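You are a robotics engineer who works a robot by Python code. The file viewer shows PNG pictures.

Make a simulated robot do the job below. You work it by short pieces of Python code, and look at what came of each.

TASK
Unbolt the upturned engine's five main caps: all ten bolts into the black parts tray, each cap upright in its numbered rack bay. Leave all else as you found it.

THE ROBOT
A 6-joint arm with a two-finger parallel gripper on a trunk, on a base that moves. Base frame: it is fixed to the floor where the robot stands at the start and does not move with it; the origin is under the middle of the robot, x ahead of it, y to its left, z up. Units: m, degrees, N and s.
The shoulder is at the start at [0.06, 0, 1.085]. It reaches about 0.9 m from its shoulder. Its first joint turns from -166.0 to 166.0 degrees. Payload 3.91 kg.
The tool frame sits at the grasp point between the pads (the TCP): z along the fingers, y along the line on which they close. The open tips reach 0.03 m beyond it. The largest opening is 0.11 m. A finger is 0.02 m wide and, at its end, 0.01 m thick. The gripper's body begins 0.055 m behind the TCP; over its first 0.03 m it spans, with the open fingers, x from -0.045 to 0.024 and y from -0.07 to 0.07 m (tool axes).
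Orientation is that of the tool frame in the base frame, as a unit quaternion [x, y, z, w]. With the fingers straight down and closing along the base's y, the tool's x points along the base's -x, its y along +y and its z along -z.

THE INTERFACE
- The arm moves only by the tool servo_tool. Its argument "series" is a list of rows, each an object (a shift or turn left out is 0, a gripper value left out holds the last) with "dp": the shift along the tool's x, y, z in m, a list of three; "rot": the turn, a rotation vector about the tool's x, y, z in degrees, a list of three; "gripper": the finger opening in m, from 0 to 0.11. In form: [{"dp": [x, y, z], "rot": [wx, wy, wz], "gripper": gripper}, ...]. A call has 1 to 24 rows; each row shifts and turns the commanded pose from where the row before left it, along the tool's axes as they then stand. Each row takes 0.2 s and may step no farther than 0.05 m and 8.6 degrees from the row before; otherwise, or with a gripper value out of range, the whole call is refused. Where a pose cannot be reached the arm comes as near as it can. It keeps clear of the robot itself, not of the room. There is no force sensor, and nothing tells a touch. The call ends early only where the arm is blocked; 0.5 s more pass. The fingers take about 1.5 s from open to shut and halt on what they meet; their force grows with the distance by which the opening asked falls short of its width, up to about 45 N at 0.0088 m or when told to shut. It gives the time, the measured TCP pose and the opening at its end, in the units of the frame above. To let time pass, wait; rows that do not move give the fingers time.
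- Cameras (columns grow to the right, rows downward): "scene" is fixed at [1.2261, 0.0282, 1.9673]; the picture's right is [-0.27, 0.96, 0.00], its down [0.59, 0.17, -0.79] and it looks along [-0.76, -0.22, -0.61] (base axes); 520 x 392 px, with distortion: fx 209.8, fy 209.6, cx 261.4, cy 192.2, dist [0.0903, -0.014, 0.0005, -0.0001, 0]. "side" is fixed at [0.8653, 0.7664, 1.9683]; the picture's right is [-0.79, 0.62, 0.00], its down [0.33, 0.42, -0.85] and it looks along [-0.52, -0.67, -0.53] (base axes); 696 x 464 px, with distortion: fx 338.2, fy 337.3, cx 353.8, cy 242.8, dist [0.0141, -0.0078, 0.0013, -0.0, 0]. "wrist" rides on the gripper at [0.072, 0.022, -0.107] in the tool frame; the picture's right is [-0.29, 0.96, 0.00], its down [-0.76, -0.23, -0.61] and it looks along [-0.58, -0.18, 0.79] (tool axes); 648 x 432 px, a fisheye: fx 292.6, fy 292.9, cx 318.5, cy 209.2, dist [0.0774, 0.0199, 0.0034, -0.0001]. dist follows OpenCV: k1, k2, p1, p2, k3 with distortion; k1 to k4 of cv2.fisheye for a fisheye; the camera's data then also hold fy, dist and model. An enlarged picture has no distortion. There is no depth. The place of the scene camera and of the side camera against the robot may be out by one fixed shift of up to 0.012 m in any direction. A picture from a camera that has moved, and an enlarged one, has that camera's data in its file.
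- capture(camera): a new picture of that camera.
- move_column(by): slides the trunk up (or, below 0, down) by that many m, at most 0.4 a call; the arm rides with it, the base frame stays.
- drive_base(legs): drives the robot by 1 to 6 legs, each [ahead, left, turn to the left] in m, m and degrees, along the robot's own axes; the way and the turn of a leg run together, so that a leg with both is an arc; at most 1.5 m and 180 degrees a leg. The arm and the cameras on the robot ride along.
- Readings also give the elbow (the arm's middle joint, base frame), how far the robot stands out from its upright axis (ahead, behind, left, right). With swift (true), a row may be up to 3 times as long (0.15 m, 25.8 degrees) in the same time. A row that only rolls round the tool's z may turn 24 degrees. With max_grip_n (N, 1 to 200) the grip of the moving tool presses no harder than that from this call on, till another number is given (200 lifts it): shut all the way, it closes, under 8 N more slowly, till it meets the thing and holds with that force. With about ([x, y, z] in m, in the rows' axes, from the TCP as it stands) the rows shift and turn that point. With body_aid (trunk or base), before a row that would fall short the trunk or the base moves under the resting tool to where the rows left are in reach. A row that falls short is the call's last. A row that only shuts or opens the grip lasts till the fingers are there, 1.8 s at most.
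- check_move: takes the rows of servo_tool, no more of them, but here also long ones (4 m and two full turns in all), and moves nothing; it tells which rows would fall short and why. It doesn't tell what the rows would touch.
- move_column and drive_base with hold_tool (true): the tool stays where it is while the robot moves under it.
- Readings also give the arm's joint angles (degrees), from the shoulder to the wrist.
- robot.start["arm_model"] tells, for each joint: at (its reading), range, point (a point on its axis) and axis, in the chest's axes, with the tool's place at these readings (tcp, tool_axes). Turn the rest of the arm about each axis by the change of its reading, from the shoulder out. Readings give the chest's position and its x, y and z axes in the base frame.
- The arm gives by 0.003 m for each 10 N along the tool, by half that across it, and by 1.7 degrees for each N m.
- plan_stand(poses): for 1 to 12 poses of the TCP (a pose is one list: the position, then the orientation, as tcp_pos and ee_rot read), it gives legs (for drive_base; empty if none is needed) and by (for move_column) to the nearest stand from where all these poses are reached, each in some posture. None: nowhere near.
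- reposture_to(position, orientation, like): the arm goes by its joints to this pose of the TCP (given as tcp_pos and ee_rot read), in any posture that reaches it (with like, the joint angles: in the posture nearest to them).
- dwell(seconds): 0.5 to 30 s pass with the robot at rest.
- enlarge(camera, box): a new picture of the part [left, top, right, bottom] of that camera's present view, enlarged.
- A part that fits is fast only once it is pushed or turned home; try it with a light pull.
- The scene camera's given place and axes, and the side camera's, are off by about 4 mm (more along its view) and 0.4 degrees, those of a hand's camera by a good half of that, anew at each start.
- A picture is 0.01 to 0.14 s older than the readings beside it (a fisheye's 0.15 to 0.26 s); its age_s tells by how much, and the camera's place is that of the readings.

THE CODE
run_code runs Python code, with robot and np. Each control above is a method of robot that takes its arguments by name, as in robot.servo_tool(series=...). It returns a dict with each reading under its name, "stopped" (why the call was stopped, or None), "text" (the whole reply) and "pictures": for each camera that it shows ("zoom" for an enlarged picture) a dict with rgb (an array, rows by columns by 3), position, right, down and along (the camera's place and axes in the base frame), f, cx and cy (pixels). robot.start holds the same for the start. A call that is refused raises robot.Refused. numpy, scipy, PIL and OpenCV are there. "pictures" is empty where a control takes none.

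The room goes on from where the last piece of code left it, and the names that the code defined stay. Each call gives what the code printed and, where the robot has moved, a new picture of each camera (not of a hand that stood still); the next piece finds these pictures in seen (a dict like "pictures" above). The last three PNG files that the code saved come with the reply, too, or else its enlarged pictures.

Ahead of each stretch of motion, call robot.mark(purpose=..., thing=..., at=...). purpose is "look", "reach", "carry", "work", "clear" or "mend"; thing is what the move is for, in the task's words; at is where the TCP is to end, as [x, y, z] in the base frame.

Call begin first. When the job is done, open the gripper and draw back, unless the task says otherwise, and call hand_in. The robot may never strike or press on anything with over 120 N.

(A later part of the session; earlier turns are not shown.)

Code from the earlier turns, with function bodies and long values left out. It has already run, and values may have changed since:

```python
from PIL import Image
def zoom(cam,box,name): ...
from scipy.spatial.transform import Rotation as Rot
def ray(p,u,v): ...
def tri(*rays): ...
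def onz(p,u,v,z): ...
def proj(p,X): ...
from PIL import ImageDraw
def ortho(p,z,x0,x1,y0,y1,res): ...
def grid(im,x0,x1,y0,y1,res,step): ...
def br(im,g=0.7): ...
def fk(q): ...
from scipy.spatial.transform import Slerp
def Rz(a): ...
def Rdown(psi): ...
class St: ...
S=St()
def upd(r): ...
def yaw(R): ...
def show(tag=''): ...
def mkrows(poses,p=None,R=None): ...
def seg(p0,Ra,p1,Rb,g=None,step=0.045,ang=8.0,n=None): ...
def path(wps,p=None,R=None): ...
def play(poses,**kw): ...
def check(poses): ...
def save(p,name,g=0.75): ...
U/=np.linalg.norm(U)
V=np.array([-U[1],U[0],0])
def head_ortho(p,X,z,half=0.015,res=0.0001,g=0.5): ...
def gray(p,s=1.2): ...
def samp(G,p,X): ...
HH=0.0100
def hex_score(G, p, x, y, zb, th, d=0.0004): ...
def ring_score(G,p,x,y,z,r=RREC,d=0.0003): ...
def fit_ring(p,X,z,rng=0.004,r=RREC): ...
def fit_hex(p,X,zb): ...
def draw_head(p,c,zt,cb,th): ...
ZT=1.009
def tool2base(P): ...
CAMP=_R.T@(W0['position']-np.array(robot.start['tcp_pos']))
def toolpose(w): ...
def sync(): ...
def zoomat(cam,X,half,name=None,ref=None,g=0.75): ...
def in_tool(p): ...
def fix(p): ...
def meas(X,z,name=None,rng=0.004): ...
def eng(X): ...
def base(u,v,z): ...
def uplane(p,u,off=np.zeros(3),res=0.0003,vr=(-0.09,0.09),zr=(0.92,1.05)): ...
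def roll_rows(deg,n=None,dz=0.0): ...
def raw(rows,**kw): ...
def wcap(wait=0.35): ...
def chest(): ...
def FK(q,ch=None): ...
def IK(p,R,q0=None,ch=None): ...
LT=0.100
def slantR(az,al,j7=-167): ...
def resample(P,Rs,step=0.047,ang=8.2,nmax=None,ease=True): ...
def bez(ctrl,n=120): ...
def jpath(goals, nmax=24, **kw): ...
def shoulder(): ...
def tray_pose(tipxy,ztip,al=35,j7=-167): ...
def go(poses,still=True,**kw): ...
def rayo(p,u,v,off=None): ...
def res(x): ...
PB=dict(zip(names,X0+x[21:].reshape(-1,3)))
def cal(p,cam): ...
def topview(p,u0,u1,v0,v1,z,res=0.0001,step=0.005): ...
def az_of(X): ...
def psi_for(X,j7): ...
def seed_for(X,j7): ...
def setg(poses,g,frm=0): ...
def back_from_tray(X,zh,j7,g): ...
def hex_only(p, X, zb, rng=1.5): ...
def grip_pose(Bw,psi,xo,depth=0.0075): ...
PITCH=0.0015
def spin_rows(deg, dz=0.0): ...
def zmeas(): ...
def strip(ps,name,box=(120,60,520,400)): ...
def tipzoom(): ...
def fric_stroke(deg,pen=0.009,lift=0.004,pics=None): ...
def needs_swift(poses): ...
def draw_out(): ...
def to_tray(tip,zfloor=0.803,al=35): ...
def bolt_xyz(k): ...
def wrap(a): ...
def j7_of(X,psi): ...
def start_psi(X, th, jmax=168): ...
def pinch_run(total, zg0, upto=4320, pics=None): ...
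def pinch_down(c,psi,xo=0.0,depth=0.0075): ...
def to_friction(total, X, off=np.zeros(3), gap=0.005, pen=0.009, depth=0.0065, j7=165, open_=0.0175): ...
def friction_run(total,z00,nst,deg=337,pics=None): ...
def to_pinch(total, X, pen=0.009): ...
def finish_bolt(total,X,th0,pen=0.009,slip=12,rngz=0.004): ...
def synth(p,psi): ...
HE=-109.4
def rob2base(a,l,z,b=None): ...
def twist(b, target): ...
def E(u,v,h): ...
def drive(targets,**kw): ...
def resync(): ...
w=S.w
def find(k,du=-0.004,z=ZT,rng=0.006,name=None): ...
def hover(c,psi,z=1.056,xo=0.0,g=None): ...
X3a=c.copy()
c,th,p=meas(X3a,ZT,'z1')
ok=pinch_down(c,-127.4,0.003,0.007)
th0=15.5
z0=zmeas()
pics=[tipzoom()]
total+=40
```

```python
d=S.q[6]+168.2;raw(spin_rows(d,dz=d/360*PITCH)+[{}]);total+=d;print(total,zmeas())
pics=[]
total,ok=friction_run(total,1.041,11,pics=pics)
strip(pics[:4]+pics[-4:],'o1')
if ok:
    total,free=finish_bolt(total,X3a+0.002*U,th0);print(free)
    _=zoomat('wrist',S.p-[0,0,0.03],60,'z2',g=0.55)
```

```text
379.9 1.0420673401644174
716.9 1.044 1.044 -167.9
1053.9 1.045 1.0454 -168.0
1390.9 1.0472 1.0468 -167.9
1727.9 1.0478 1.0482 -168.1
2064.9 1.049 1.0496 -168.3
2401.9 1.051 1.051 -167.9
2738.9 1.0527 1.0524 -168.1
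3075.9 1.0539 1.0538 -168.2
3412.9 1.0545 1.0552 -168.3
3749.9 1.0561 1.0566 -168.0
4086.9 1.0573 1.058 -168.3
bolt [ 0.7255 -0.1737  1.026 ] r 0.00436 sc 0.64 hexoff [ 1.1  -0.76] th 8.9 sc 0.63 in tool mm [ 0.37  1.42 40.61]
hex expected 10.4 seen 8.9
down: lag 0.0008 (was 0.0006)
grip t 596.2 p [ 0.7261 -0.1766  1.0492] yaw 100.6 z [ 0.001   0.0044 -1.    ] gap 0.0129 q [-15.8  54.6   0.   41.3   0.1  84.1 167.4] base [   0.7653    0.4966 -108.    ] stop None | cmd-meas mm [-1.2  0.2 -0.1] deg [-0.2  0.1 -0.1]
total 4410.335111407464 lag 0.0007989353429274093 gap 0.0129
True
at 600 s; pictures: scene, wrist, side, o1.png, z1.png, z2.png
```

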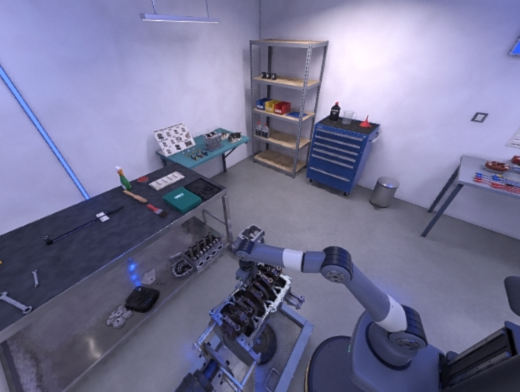

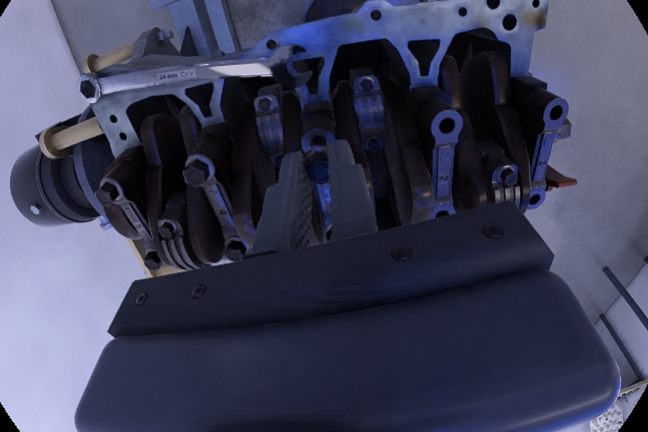

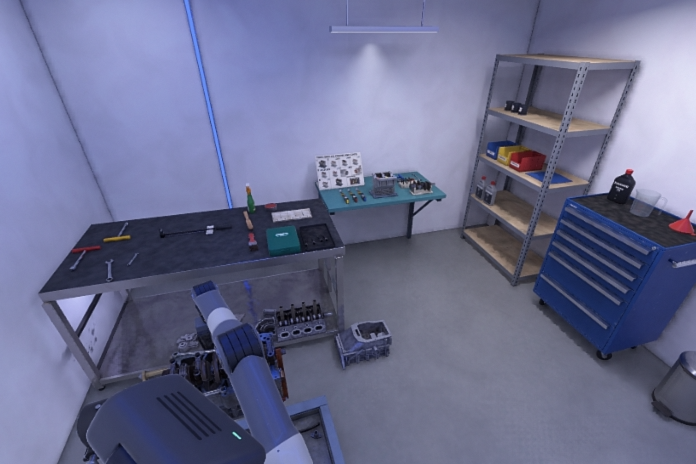

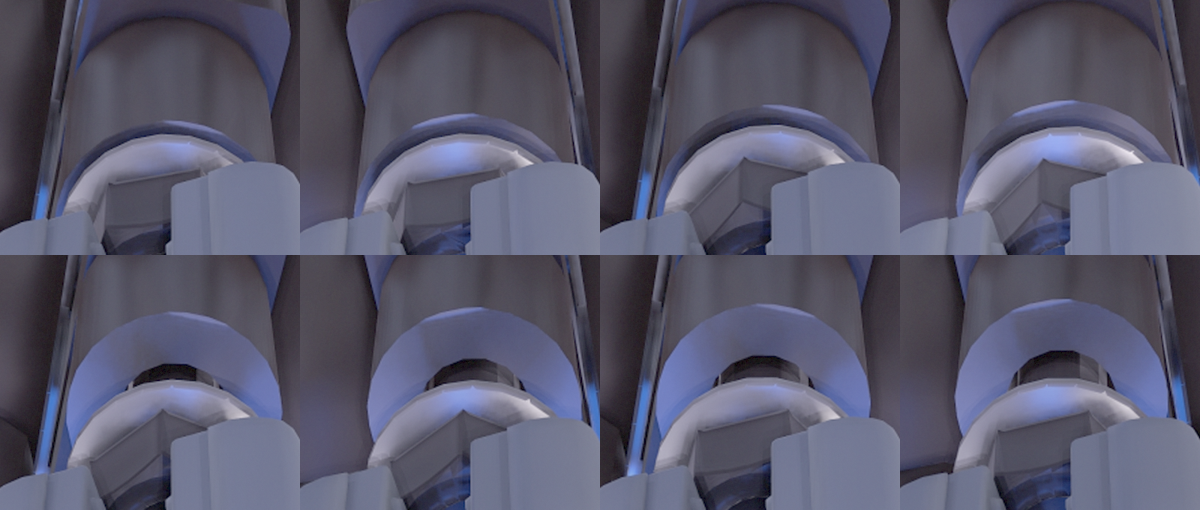

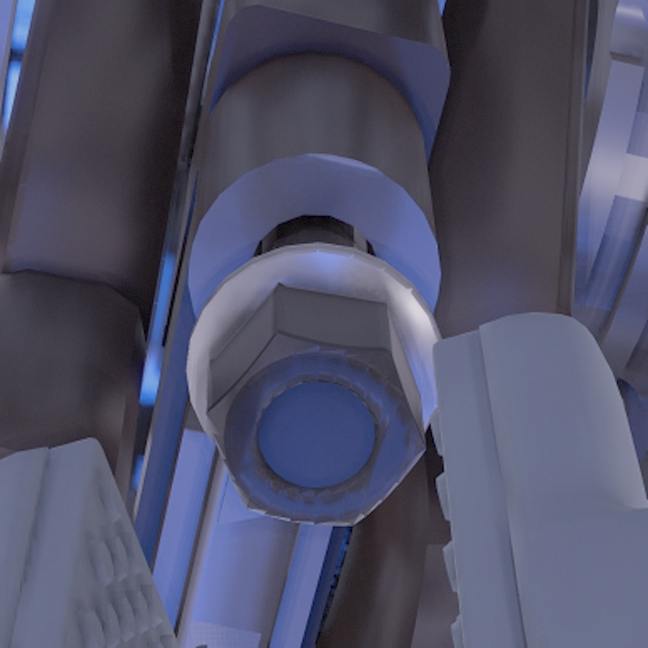

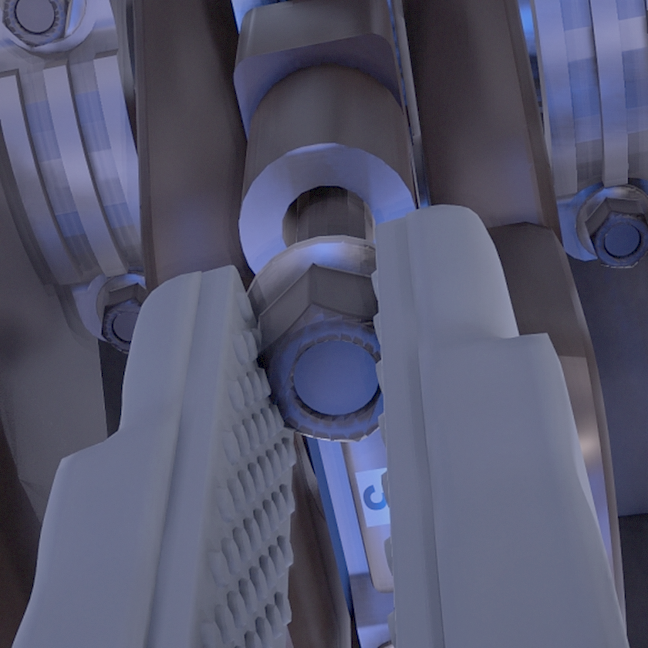

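```python
TN=np.array([-0.0715,-0.766]);TF=np.array([-0.385,-0.923]);TR=np.array([-0.937,0.349])
def tray_xy(al,ac): return TN+al*TF+ac*TR
def draw_out():
    raw([{'dp':[0,0,-0.012]},{'dp':[0,0,-0.02]},{'dp':[0,0,-0.028]},{'dp':[0,0,-0.035]}]);show('out')
def to_T(): 
    r=drive([E(-0.40,0.612,HE),E(-0.603,0.41,HE),E(-0.603,-0.168,HE)]);resync();return r
def to_E(u):
    r=drive([E(-0.603,0.41,HE),E(-0.40,0.612,HE),E(u,0.598,HE)]);resync();return r
tipxy=tray_xy(0.25,0.062)
robot.mark(purpose='carry',thing='cap 3 bolt',at=[float(tipxy[0]+0.017),float(tipxy[1]+0.08),0.868])
draw_out();assert S.gap>0.012
w=wcap(0);_=zoomat('wrist',S.p-[0,0,0.09],80,'z1',ref=w,g=0.55)
to_T();show()
def to_tray2(tip,zfloor=0.804,al=35):
    pT,RT=tray_pose(tip,zfloor+0.0075,al);sd=[S.base[2]-az_of(pT),80,0,30,0,15,-167]
    ch=chest();q0,_=IK(S.cp,S.cR,S.q,ch);qe,e=IK(pT+[0,0,0.025],RT,sd,ch);assert e<1e-4,(e,qe)
    q2=qe+np.array([0,-16,0,8,0,8,0])
    F=[FK(q,ch) for q in bez([q0,q2,qe])];P=[f[0] for f in F];Rs=[f[1] for f in F];P[0]=S.cp;Rs[0]=S.cR;P[-1]=pT+[0,0,0.025];Rs[-1]=RT
    return resample(P,Rs,nmax=21)+[(pT+[0,0,0.009],RT,None),(pT,RT,None)],qe
poses,qe=to_tray2(tipxy);print(qe,len(poses),needs_swift(poses))
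for p_,R_,_ in poses: print(p_,p_+LT*R_[:,2])
w=fix(wcap(0))
I=Image.fromarray(br(w['rgb'],0.55));D=ImageDraw.Draw(I)
D.line([tuple(x) for x in proj(w,[np.r_[PB[k][:2],0.82] for k in ('NearL','FarL','FarR','NearR','NearL')])],fill=(255,255,0));I.save('z2.png')
_=zoomat('scene',[-0.14,-0.9,0.81],18,'z3',g=0.6)
```

```text
out t 601.1 p [ 0.7252 -0.1751  1.1477] yaw 76.0 z [-0.0037  0.0047 -1.    ] gap 0.0129 q [ -15.9   53.2    0.    27.    -0.2  100.  -168.2] base [   0.7652    0.4966 -108.    ] stop None | cmd-meas mm [-0.3 -1.3  2.8] deg [-0.3 -0.2 -0.2]
drove 6.9 s [[-0.007, -0.374, -1.4], [0.202, -0.203, 0.0], [0.578, -0.0, 0.0]] at [  -0.0359   -0.0534 -109.9   ] eng [-0.5992 -0.1754] miss [ 0.0012 -0.0082 -0.5   ] None
 t 608.0 p [-0.0978 -0.7185  1.1482] yaw 74.3 z [-0.0029  0.0044 -1.    ] gap 0.0129 q [ -15.9   52.9    0.    27.5   -0.2   99.7 -168.2] base [  -0.0359   -0.0534 -109.9   ] stop None | cmd-meas mm [-0.  -0.6  2.3] deg [-0.2 -0.2  0. ]
[  -8.7392   76.7026    0.       41.5778    0.0854    6.6862 -167.0402] 11 False
[-0.1044 -0.7356  1.1359] [-0.1049 -0.7423  1.0361]
[-0.1188 -0.7681  1.1074] [-0.1207 -0.7884  1.0095]
[-0.1342 -0.7984  1.0807] [-0.1379 -0.8319  0.9865]
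[-0.1505 -0.8258  1.055 ] [-0.1564 -0.8717  0.9664]
[-0.1673 -0.8498  1.0292] [-0.1758 -0.9073  0.9478]
[-0.1845 -0.8702  1.    ] [-0.1959 -0.938   0.9274]
[-0.2007 -0.8858  0.9612] [-0.2147 -0.962   0.8981]
[-0.2091 -0.8932  0.9168] [-0.2246 -0.9732  0.8588]
[-0.2102 -0.8947  0.8939] [-0.2258 -0.9751  0.8365]
[-0.2102 -0.8947  0.8779] [-0.2258 -0.9751  0.8205]
[-0.2102 -0.8947  0.8689] [-0.2258 -0.9751  0.8115]
at 608 s; pictures: scene, wrist, side, z1.png, z2.png, z3.png
```

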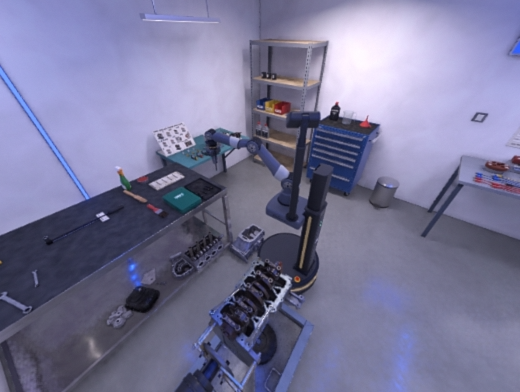

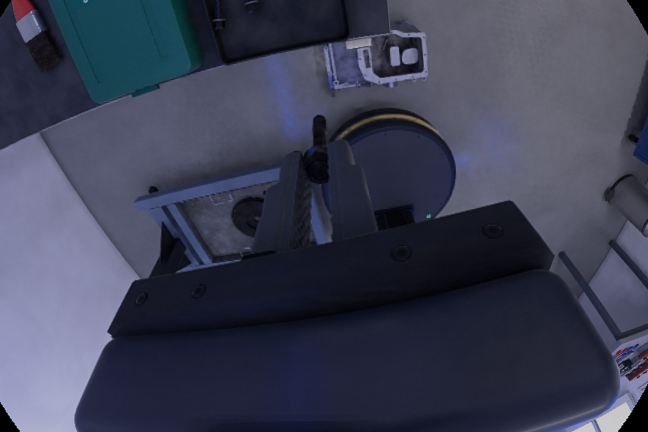

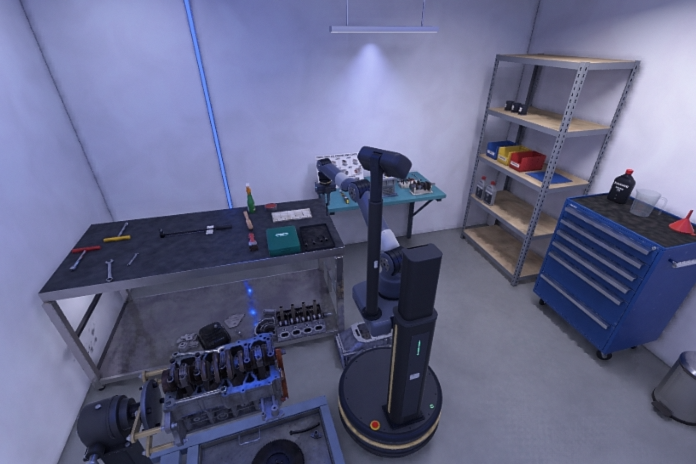

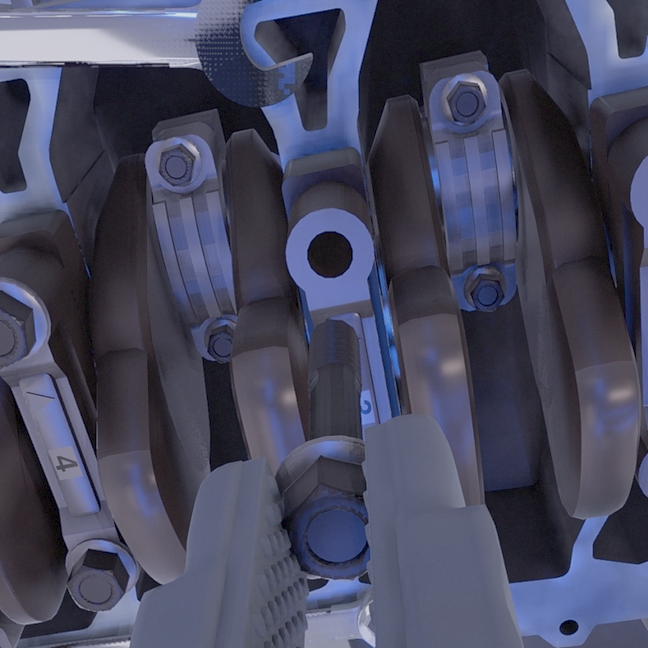

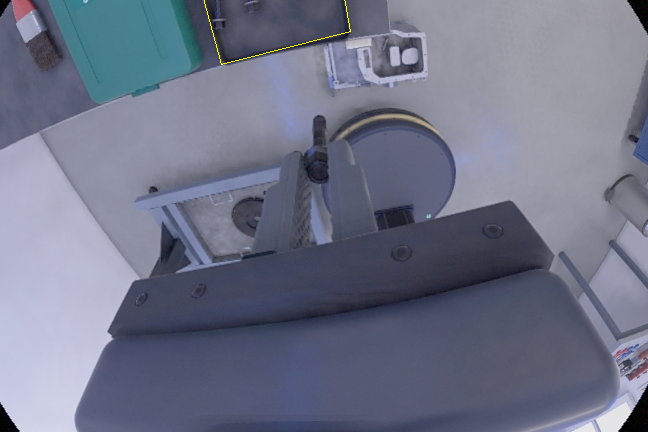

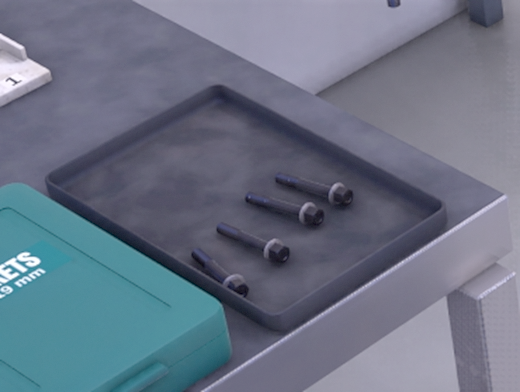

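```python
def lay(tipxy,thing,al=38):
    poses,qe=to_tray2(tipxy,al=al);print(qe)
    assert S.gap>0.012 and qe[5]>7
    go(poses,still=False);show();print('tip',S.p+LT*S.R[:,2])
    robot.mark(purpose='clear',thing=thing,at=[float(x) for x in S.cp])
    raw([{'gripper':0.024},{}])
    w=wcap(0);zoomat('wrist',S.p+0.06*S.R[:,2],130,'z2',ref=w,g=0.55)
lay(tray_xy(0.258,0.052),'cap 3 bolt')
```

```text
[  -9.2705   78.7593    0.       34.495     0.0529   14.712  -167.008 ]
 t 610.5 p [-0.207  -0.9079  0.8701] yaw 66.7 z [-0.1429 -0.7742 -0.6166] gap 0.0129 q [  -9.1   81.7    0.    33.2    0.4   13.1 -167.7] base [  -0.0359   -0.0533 -109.9   ] stop None | cmd-meas mm [ 1.8 -0.6  3. ] deg [-0.1 -0.1 -0.1]
tip [-0.2213 -0.9853  0.8084]
at 611 s; pictures: scene, wrist, side, z2.png
```

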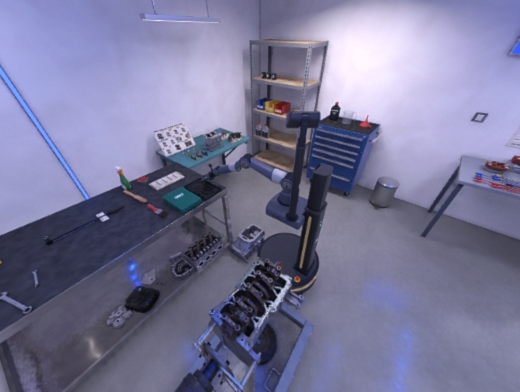

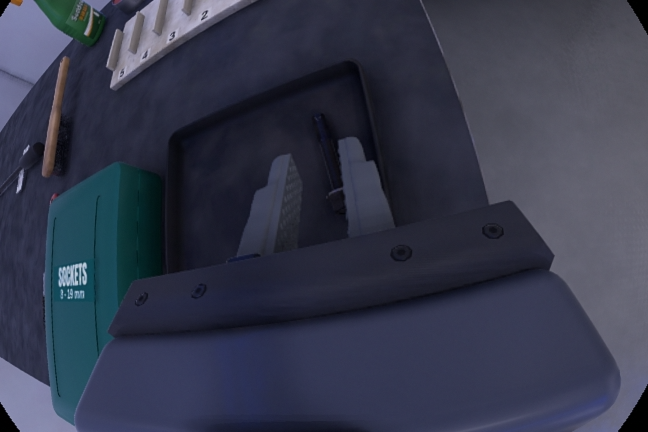

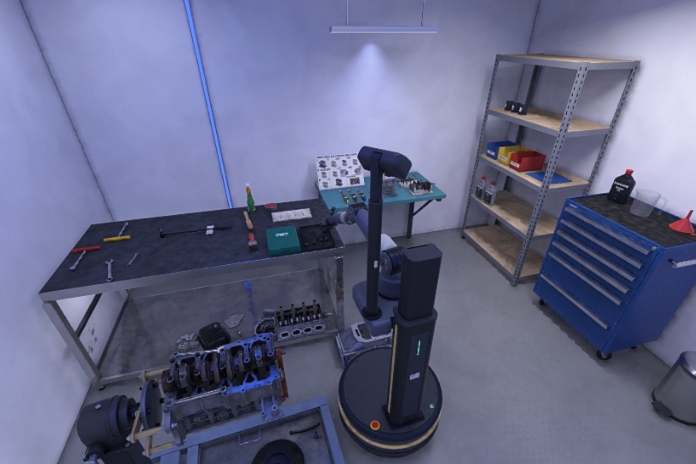

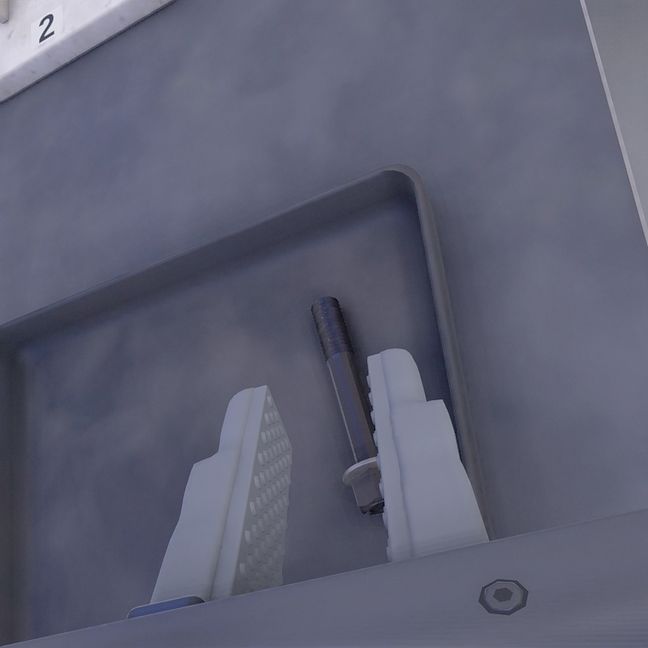

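```python
def travel_pose(ahead,left,z,j7,g):
    Xt=rob2base(ahead,left,z);Re=Rdown(psi_for(Xt,j7))
    ch=chest();q0,_=IK(S.cp,S.cR,S.q,ch);q1=q0+np.array([0,-20,0,6,0,14,0])
    qe,e=IK(Xt,Re,seed_for(Xt,j7),ch);assert e<1e-4
    F=[FK(q,ch) for q in bez([q0,q1,qe])];P=[f[0] for f in F];Rs=[f[1] for f in F];P[0]=S.cp;Rs[0]=S.cR;P[-1]=Xt;Rs[-1]=Re
    poses=setg(resample(P,Rs,step=0.05,ang=21,nmax=23),g,2)
    print(len(poses),'cam min z %.3f'%min((p_+R_@CAMP)[2] for p_,R_,_ in poses),'tip z',[round((p_+R_@[0,0,0.03])[2],3) for p_,R_,_ in poses[:4]])
    return poses
X3b=bolt_xyz('3b')-0.003*U
robot.mark(purpose='reach',thing='cap 3 bolt',at=[float(X3b[0]),float(X3b[1]),1.033])
go(travel_pose(0.561,0.18,1.10,117,0.019),still=False);show()
to_E(-0.02);show();print(eng(S.p))
c,th=find('3b',name='z1');X3b=c.copy()
```

```text
16 cam min z 1.014 tip z [np.float64(0.878), np.float64(0.924), np.float64(0.96), np.float64(0.981)]
 t 615.0 p [-0.058  -0.6445  1.0987] yaw 153.0 z [-0.0073  0.0038 -1.    ] gap 0.0186 q [-19.8  38.9   0.   60.1  -0.3  81.2 117. ] base [  -0.0359   -0.0533 -109.9   ] stop None | cmd-meas mm [0.4 2.4 1.3] deg [-0.2 -0.4  0. ]
drove 6.9 s [[-0.585, -0.006, 0.5], [-0.202, 0.203, 0.0], [0.014, 0.38, 0.0]] at [   0.7656    0.4732 -109.3   ] eng [-0.0182  0.5876] miss [-0.0018 -0.0104  0.1   ] None
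 t 621.9 p [ 0.7432 -0.1123  1.0992] yaw 153.6 z [-0.0038  0.004  -1.    ] gap 0.0186 q [-19.6  38.8   0.   60.2  -0.3  81.2 116.8] base [   0.7656    0.4732 -109.3   ] stop None | cmd-meas mm [ 0.  -0.6  0.8] deg [-0.2 -0.2 -0.1]
[0.1552 0.028  1.0992]
3b [0.1566 0.0363 1.009 ] r 0.0044 sc 0.75 th 0.6 0.91 hexoff [ 0.5 -0.3]
at 622 s; pictures: scene, wrist, side, z1.png
```

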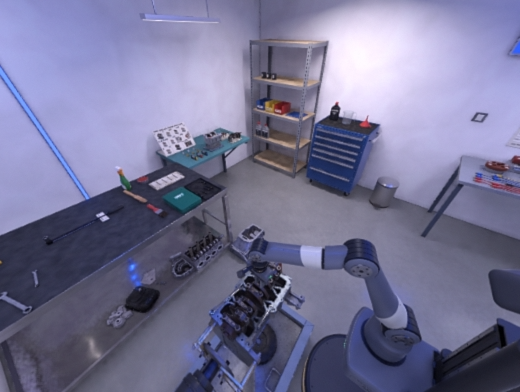

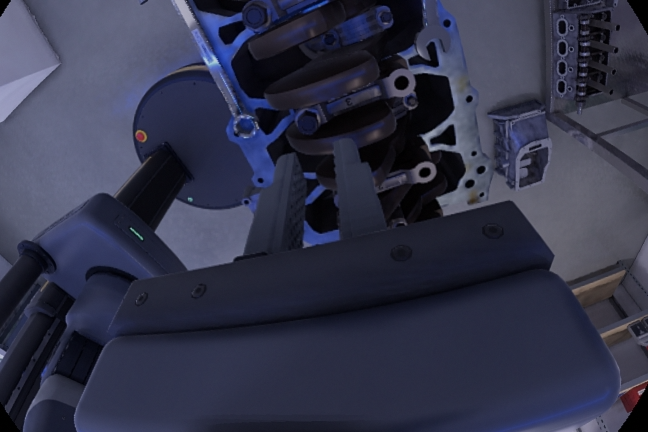

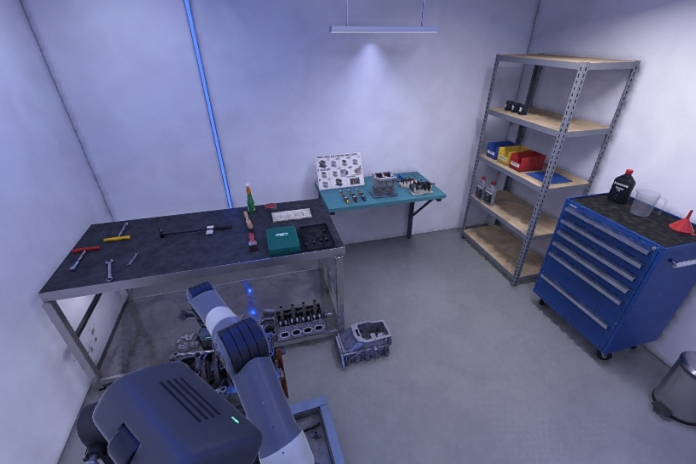

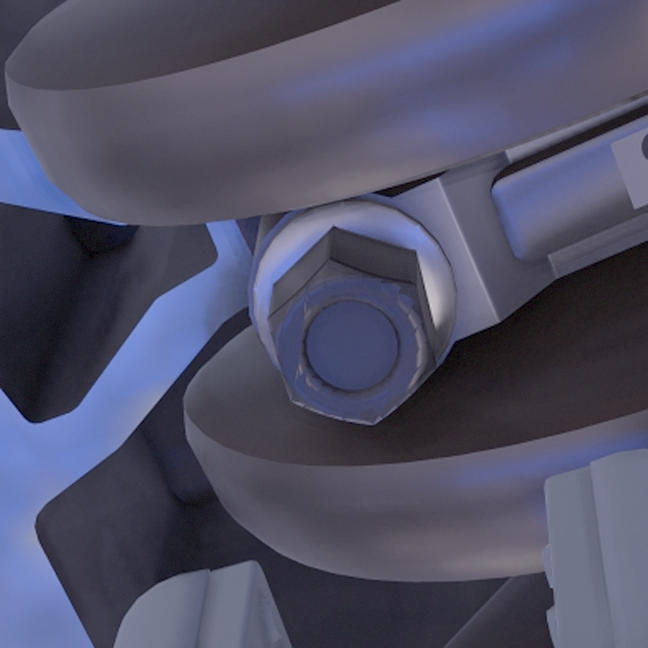

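```python
hover(c,155.6,z=1.053,xo=-0.0005);show()
c,th,p=meas(X3b,ZT,'z1')
ok=pinch_down(c,155.6,-0.0005,0.0065);show(ok)
c2,th2,p=meas(c,ZT,'z2')
```

```text
t 622.8 p [ 0.7495 -0.1056  1.0532] yaw 155.5 z [-0.007   0.0056 -1.    ] gap 0.0186 q [-20.3  40.    0.   66.5  -0.4  73.8 115.6] base [   0.7656    0.4733 -109.3   ] stop None | cmd-meas mm [-1.8 -0.2 -0.2] deg [-0.3 -0.4  0.1]
bolt [ 0.7511 -0.1084  1.009 ] r 0.00421 sc 0.64 hexoff [ 0.77 -0.26] th 0.6 sc 0.87 in tool mm [ 2.37  1.92 43.34]
down: lag 0.0011 (was 0.0006)
True t 624.0 p [ 0.7497 -0.1072  1.032 ] yaw 155.5 z [-0.0047  0.0068 -1.    ] gap 0.0186 q [-20.3  41.8   0.   67.3  -0.4  71.3 115.6] base [   0.7656    0.4733 -109.3   ] stop None | cmd-meas mm [-0.1 -1.5  1.2] deg [-0.4 -0.3  0.1]
bolt [ 0.75   -0.1057  1.009 ] r 0.00419 sc 0.74 hexoff [0.43 0.43] th 0.2 sc 0.78 in tool mm [-0.12 -1.46 22.96]
at 624 s; pictures: scene, wrist, side, z1.png, z2.png
```

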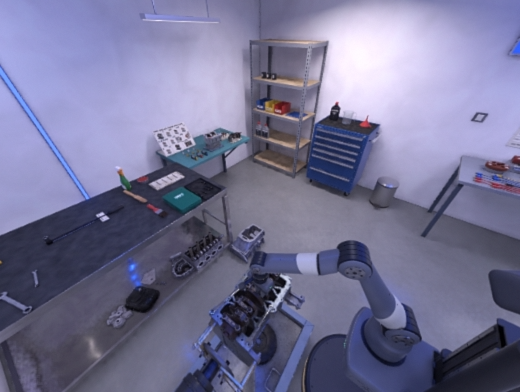

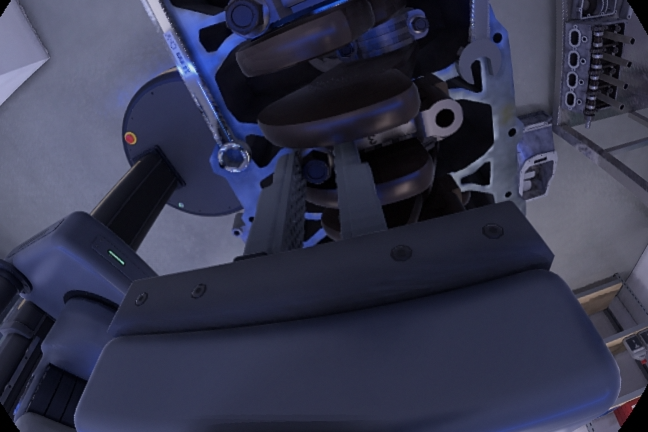

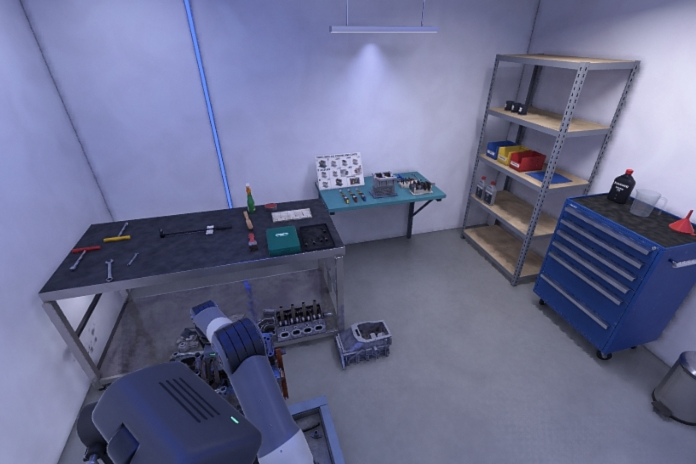

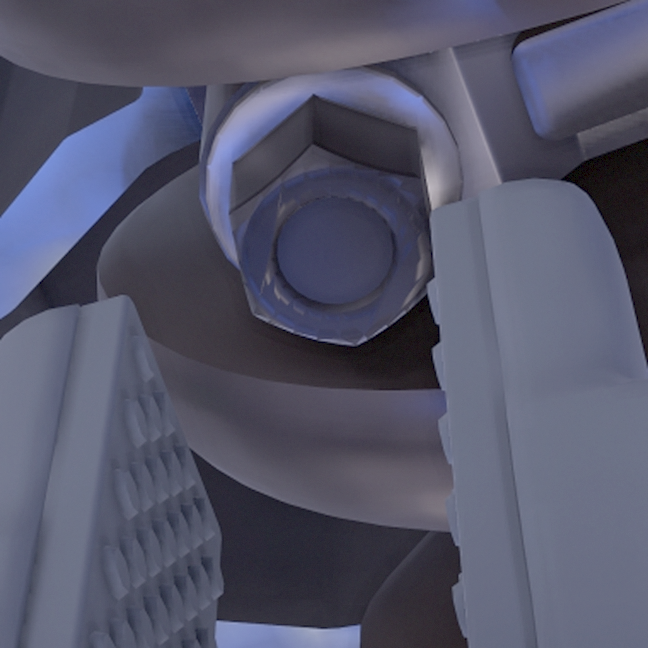

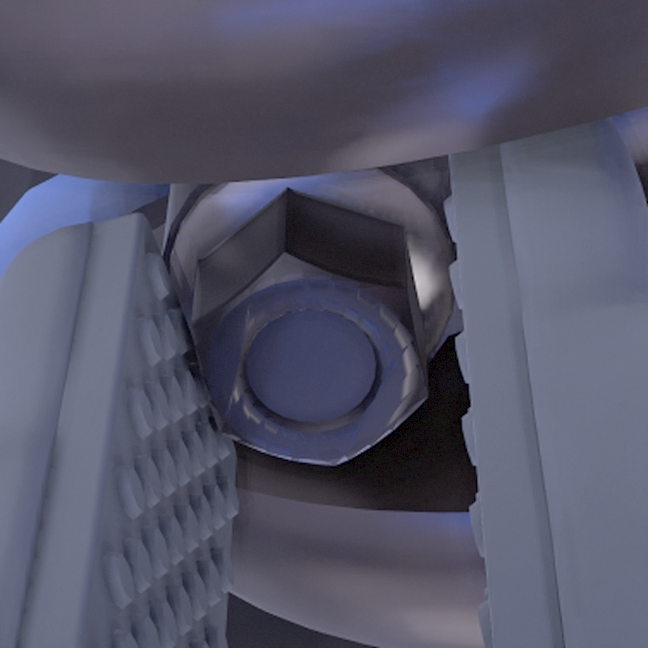

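```python
robot.mark(purpose='work',thing='cap 3 bolt',at=[float(x) for x in S.cp])
raw([{'dp':[-0.0005,-0.0011,0]},{'gripper':0.0}]);show()
raw(roll_rows(15,n=3)+[{}]);show()
c2,th2,p=meas(c,ZT,'z2');show()
Image.fromarray(head_ortho(p,c2,0.999)).save('o1.png')
```

```text
t 624.7 p [ 0.751  -0.1067  1.032 ] yaw 155.4 z [-0.0057  0.0115 -0.9999] gap 0.0132 q [-20.4  41.7   0.   67.5  -0.3  71.3 115.9] base [   0.7656    0.4733 -109.3   ] stop None | cmd-meas mm [-1.5 -0.8  1.2] deg [-0.7 -0.3  0.2]
 t 625.8 p [ 0.7508 -0.1065  1.0321] yaw 170.6 z [-0.0052  0.0105 -0.9999] gap 0.0128 q [-20.3  41.7   0.   67.6  -0.3  71.3 100.5] base [   0.7656    0.4733 -109.3   ] stop None | cmd-meas mm [-1.3 -1.   1.1] deg [-0.6 -0.3  0. ]
bolt [ 0.7498 -0.1076  1.009 ] r 0.00429 sc 0.71 hexoff [0.61 0.28] th 9.3 sc 0.62 in tool mm [-0.48 -0.02 22.24]
 t 625.8 p [ 0.7503 -0.1078  1.0312] yaw 170.7 z [-0.0045  0.0084 -1.    ] gap 0.0128 q [-20.3  41.7   0.   67.6  -0.3  71.3 100.5] base [   0.7656    0.4733 -109.3   ] stop None | cmd-meas mm [-0.8  0.4  1.9] deg [-0.5 -0.3 -0.1]
at 626 s; pictures: scene, wrist, side, z2.png, o1.png
```

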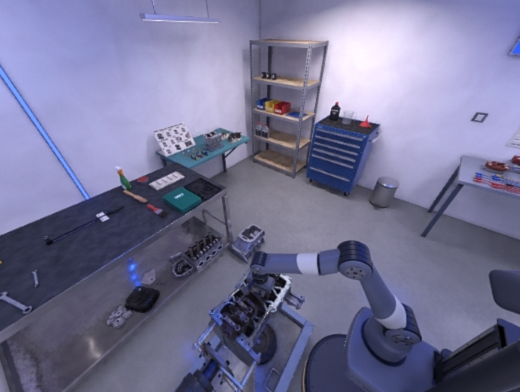

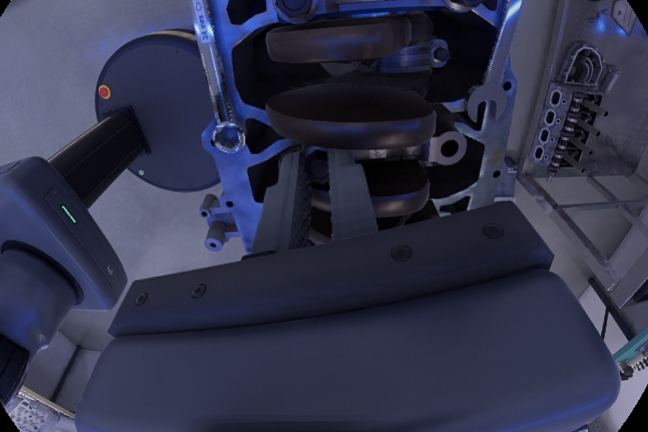

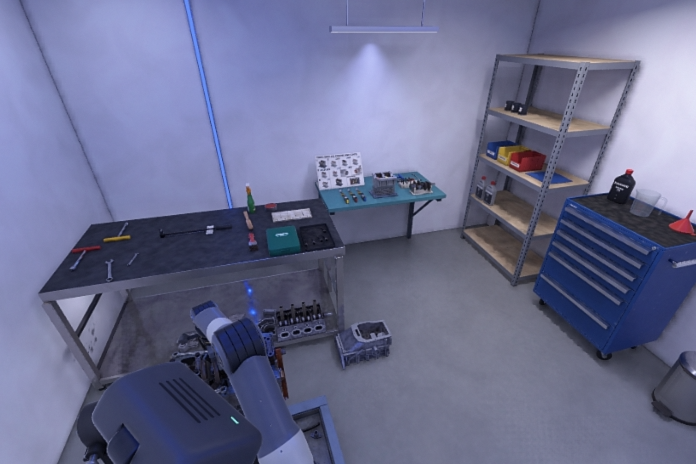

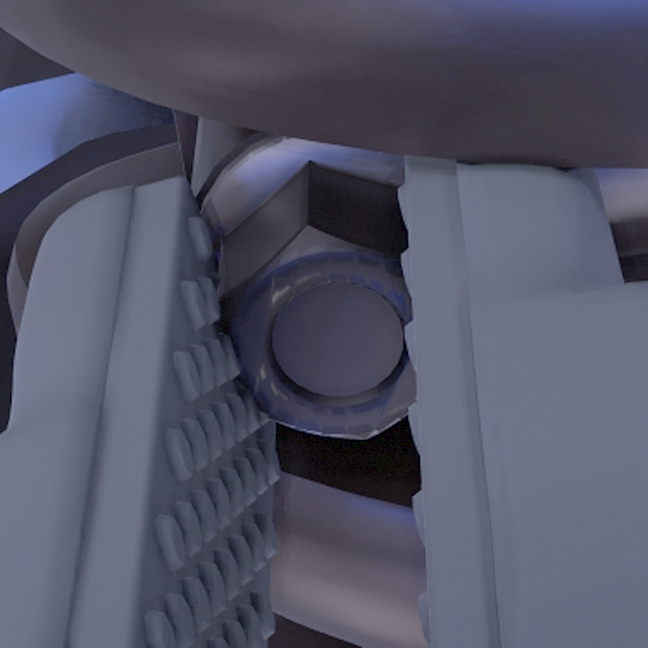

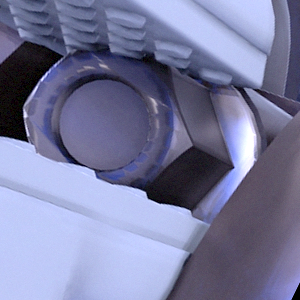

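```python
th0=60.3;total=20
zc=to_friction(total,X3b,off=0.0012*V,gap=0.003,depth=0.0075,j7=168,open_=0.017);show();z0=zmeas();print(z0)
pics=[tipzoom()]
raw(spin_rows(40,dz=0.0002)+[{}]);pics.append(tipzoom());show();total+=40;print(zmeas())
strip(pics,'o1')
```

```text
t 627.7 p [ 0.7503 -0.1061  1.0415] yaw 102.8 z [-0.0034 -0.0075 -1.    ] gap 0.0040 q [-20.3  40.8   0.   67.6  -0.3  71.4 168.4] base [   0.7656    0.4733 -109.3   ] stop None | cmd-meas mm [-0.4 -0.3 -8.3] deg [ 0.4 -0.2  0. ]
1.041206259924733
 t 628.6 p [ 0.7503 -0.1058  1.0417] yaw 142.6 z [-0.0057 -0.0044 -1.    ] gap 0.0032 q [-20.3  40.7   0.   67.6  -0.3  71.4 128.6] base [   0.7656    0.4733 -109.3   ] stop None | cmd-meas mm [-0.4 -0.6 -8.3] deg [ 0.3 -0.3  0.2]
1.041093055563094
at 629 s; pictures: scene, wrist, side, o1.png
```

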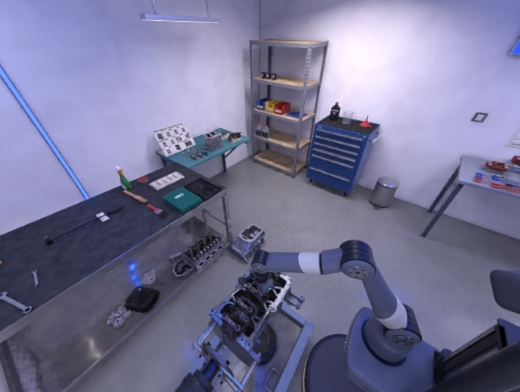

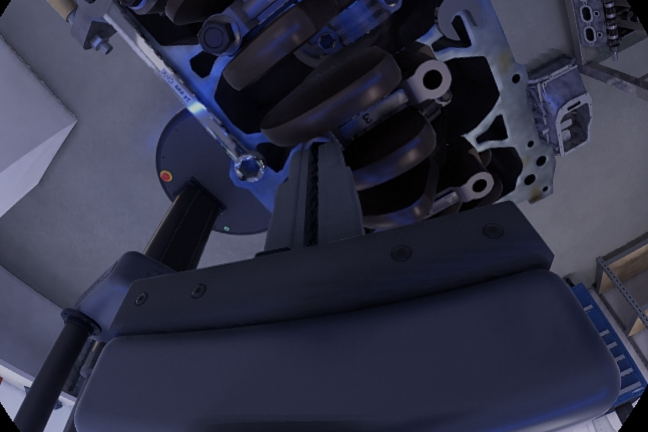

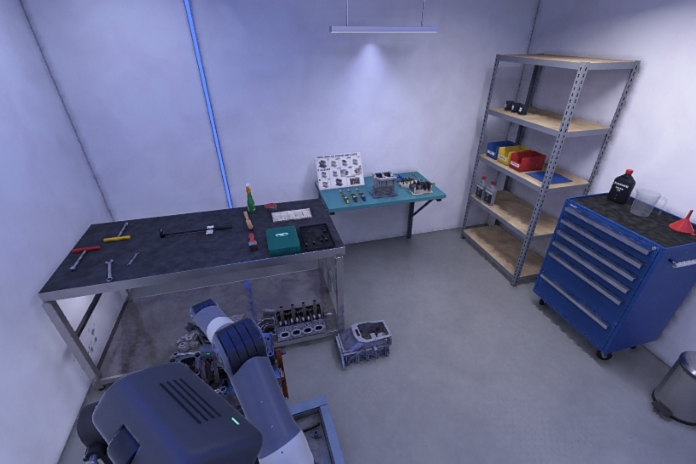

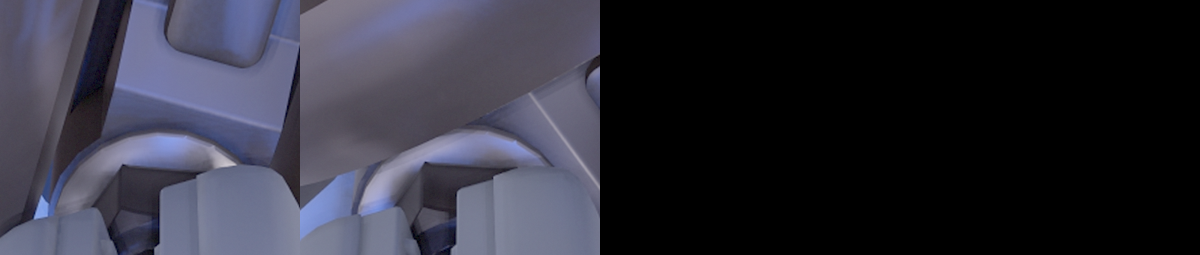

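```python
pics=[tipzoom()]
d=S.q[6]+168.2;raw(spin_rows(d,dz=d/360*PITCH)+[{}]);total+=d;print(total,zmeas());pics.append(tipzoom())
total,ok=friction_run(total,1.041,3,pics=pics)
strip(pics,'o1')
```

```text
356.79999999999995 1.042084826666705
693.8 1.0431 1.0439 -168.3
1030.8 1.0449 1.0453 -168.0
1367.8 1.0471 1.0467 -168.3
at 654 s; pictures: scene, wrist, side, o1.png
```

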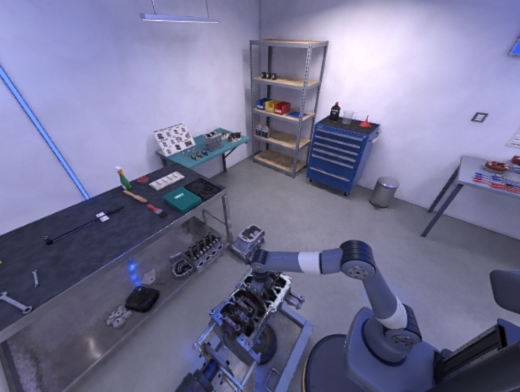

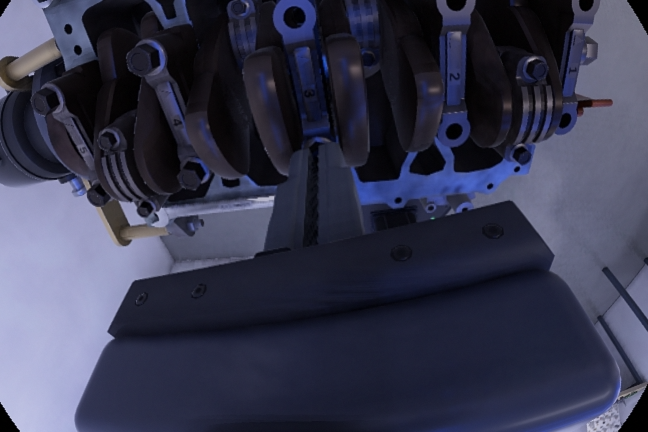

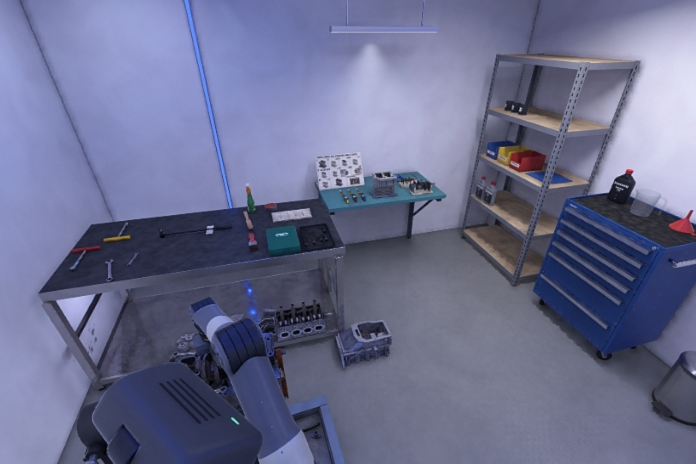

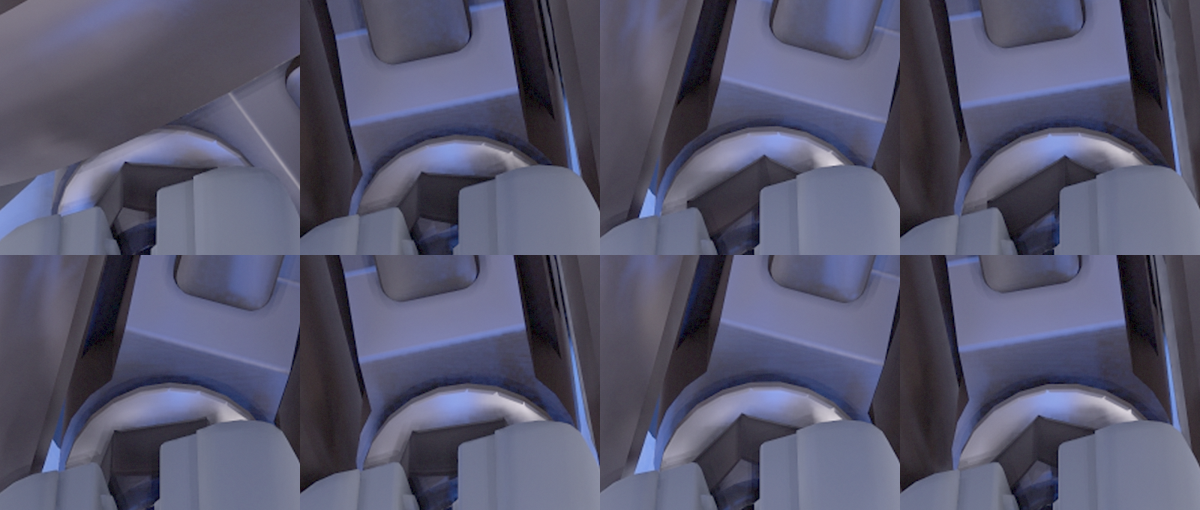

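```python
def finish_bolt(total,X,th0,pen=0.009,slip=12,depth=0.0075):
    th=(th0+total-slip)%60;ps=start_psi(X,th,168);d=-((yaw(S.cR)-ps)%360)
    raw([{'dp':[0,0,-(pen+0.005)]},{'dp':[0,0,-0.004],'rot':[0,0,8],'gripper':0.022}]+roll_rows(d+8)+[{}])
    c,thm,p=meas(X,ZT+total/360*PITCH,'z1')
    dth=(thm+1.5-th+30)%60-30;print('hex expected %.1f seen %.1f'%(th,thm))
    ps2=ps+dth;j=S.q[6]-dth
    if j>170: ps2+=60 if j>176 else (j-170)
    total=total-slip+dth
    ok=pinch_down(c,ps2,0.0,depth);assert ok
    raw([{'gripper':0.0}]);show('grip')
    deg=S.q[6]+168;raw(spin_rows(deg,dz=deg/360*PITCH+0.005)+[{}]);total+=deg
    lag=S.cp[2]-zmeas();print('total',total,'lag',lag,'gap',S.gap)
    return total,lag<0.003
pics=[]
total,ok=friction_run(total,1.041,8,pics=pics)
strip(pics[-8:],'o1')
if ok:
    total,free=finish_bolt(total,X3b,th0,depth=0.0065);print(free)
    _=zoomat('wrist',S.p-[0,0,0.03],60,'z2',g=0.55)
```

```text
1704.8 1.0477 1.0481 -168.3
2041.8 1.0492 1.0495 -168.2
2378.8 1.0508 1.0509 -168.1
2715.8 1.0527 1.0523 -168.4
3052.8 1.053 1.0537 -168.2
3389.8 1.0555 1.0551 -168.1
3726.8 1.0566 1.0565 -168.2
4063.8 1.0578 1.0579 -168.4
bolt [ 0.7498 -0.1044  1.0259] r 0.00435 sc 0.65 hexoff [ 0.81 -0.39] th 42.6 sc 0.57 in tool mm [-1.77  0.1  41.94]
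hex expected 32.1 seen 42.6
down: lag 0.0010 (was 0.0003)
grip t 717.6 p [ 0.7491 -0.1068  1.05  ] yaw 133.8 z [-0.0089 -0.0005 -1.    ] gap 0.0125 q [-20.4  40.    0.   67.1  -0.5  72.7 137.3] base [   0.7656    0.4732 -109.3   ] stop None | cmd-meas mm [-0.2  1.9 -0.3] deg [ 0.  -0.5  0.2]
total 4369.078756998052 lag 0.0010347810167097293 gap 0.0125
True
at 721 s; pictures: scene, wrist, side, o1.png, z1.png, z2.png
```

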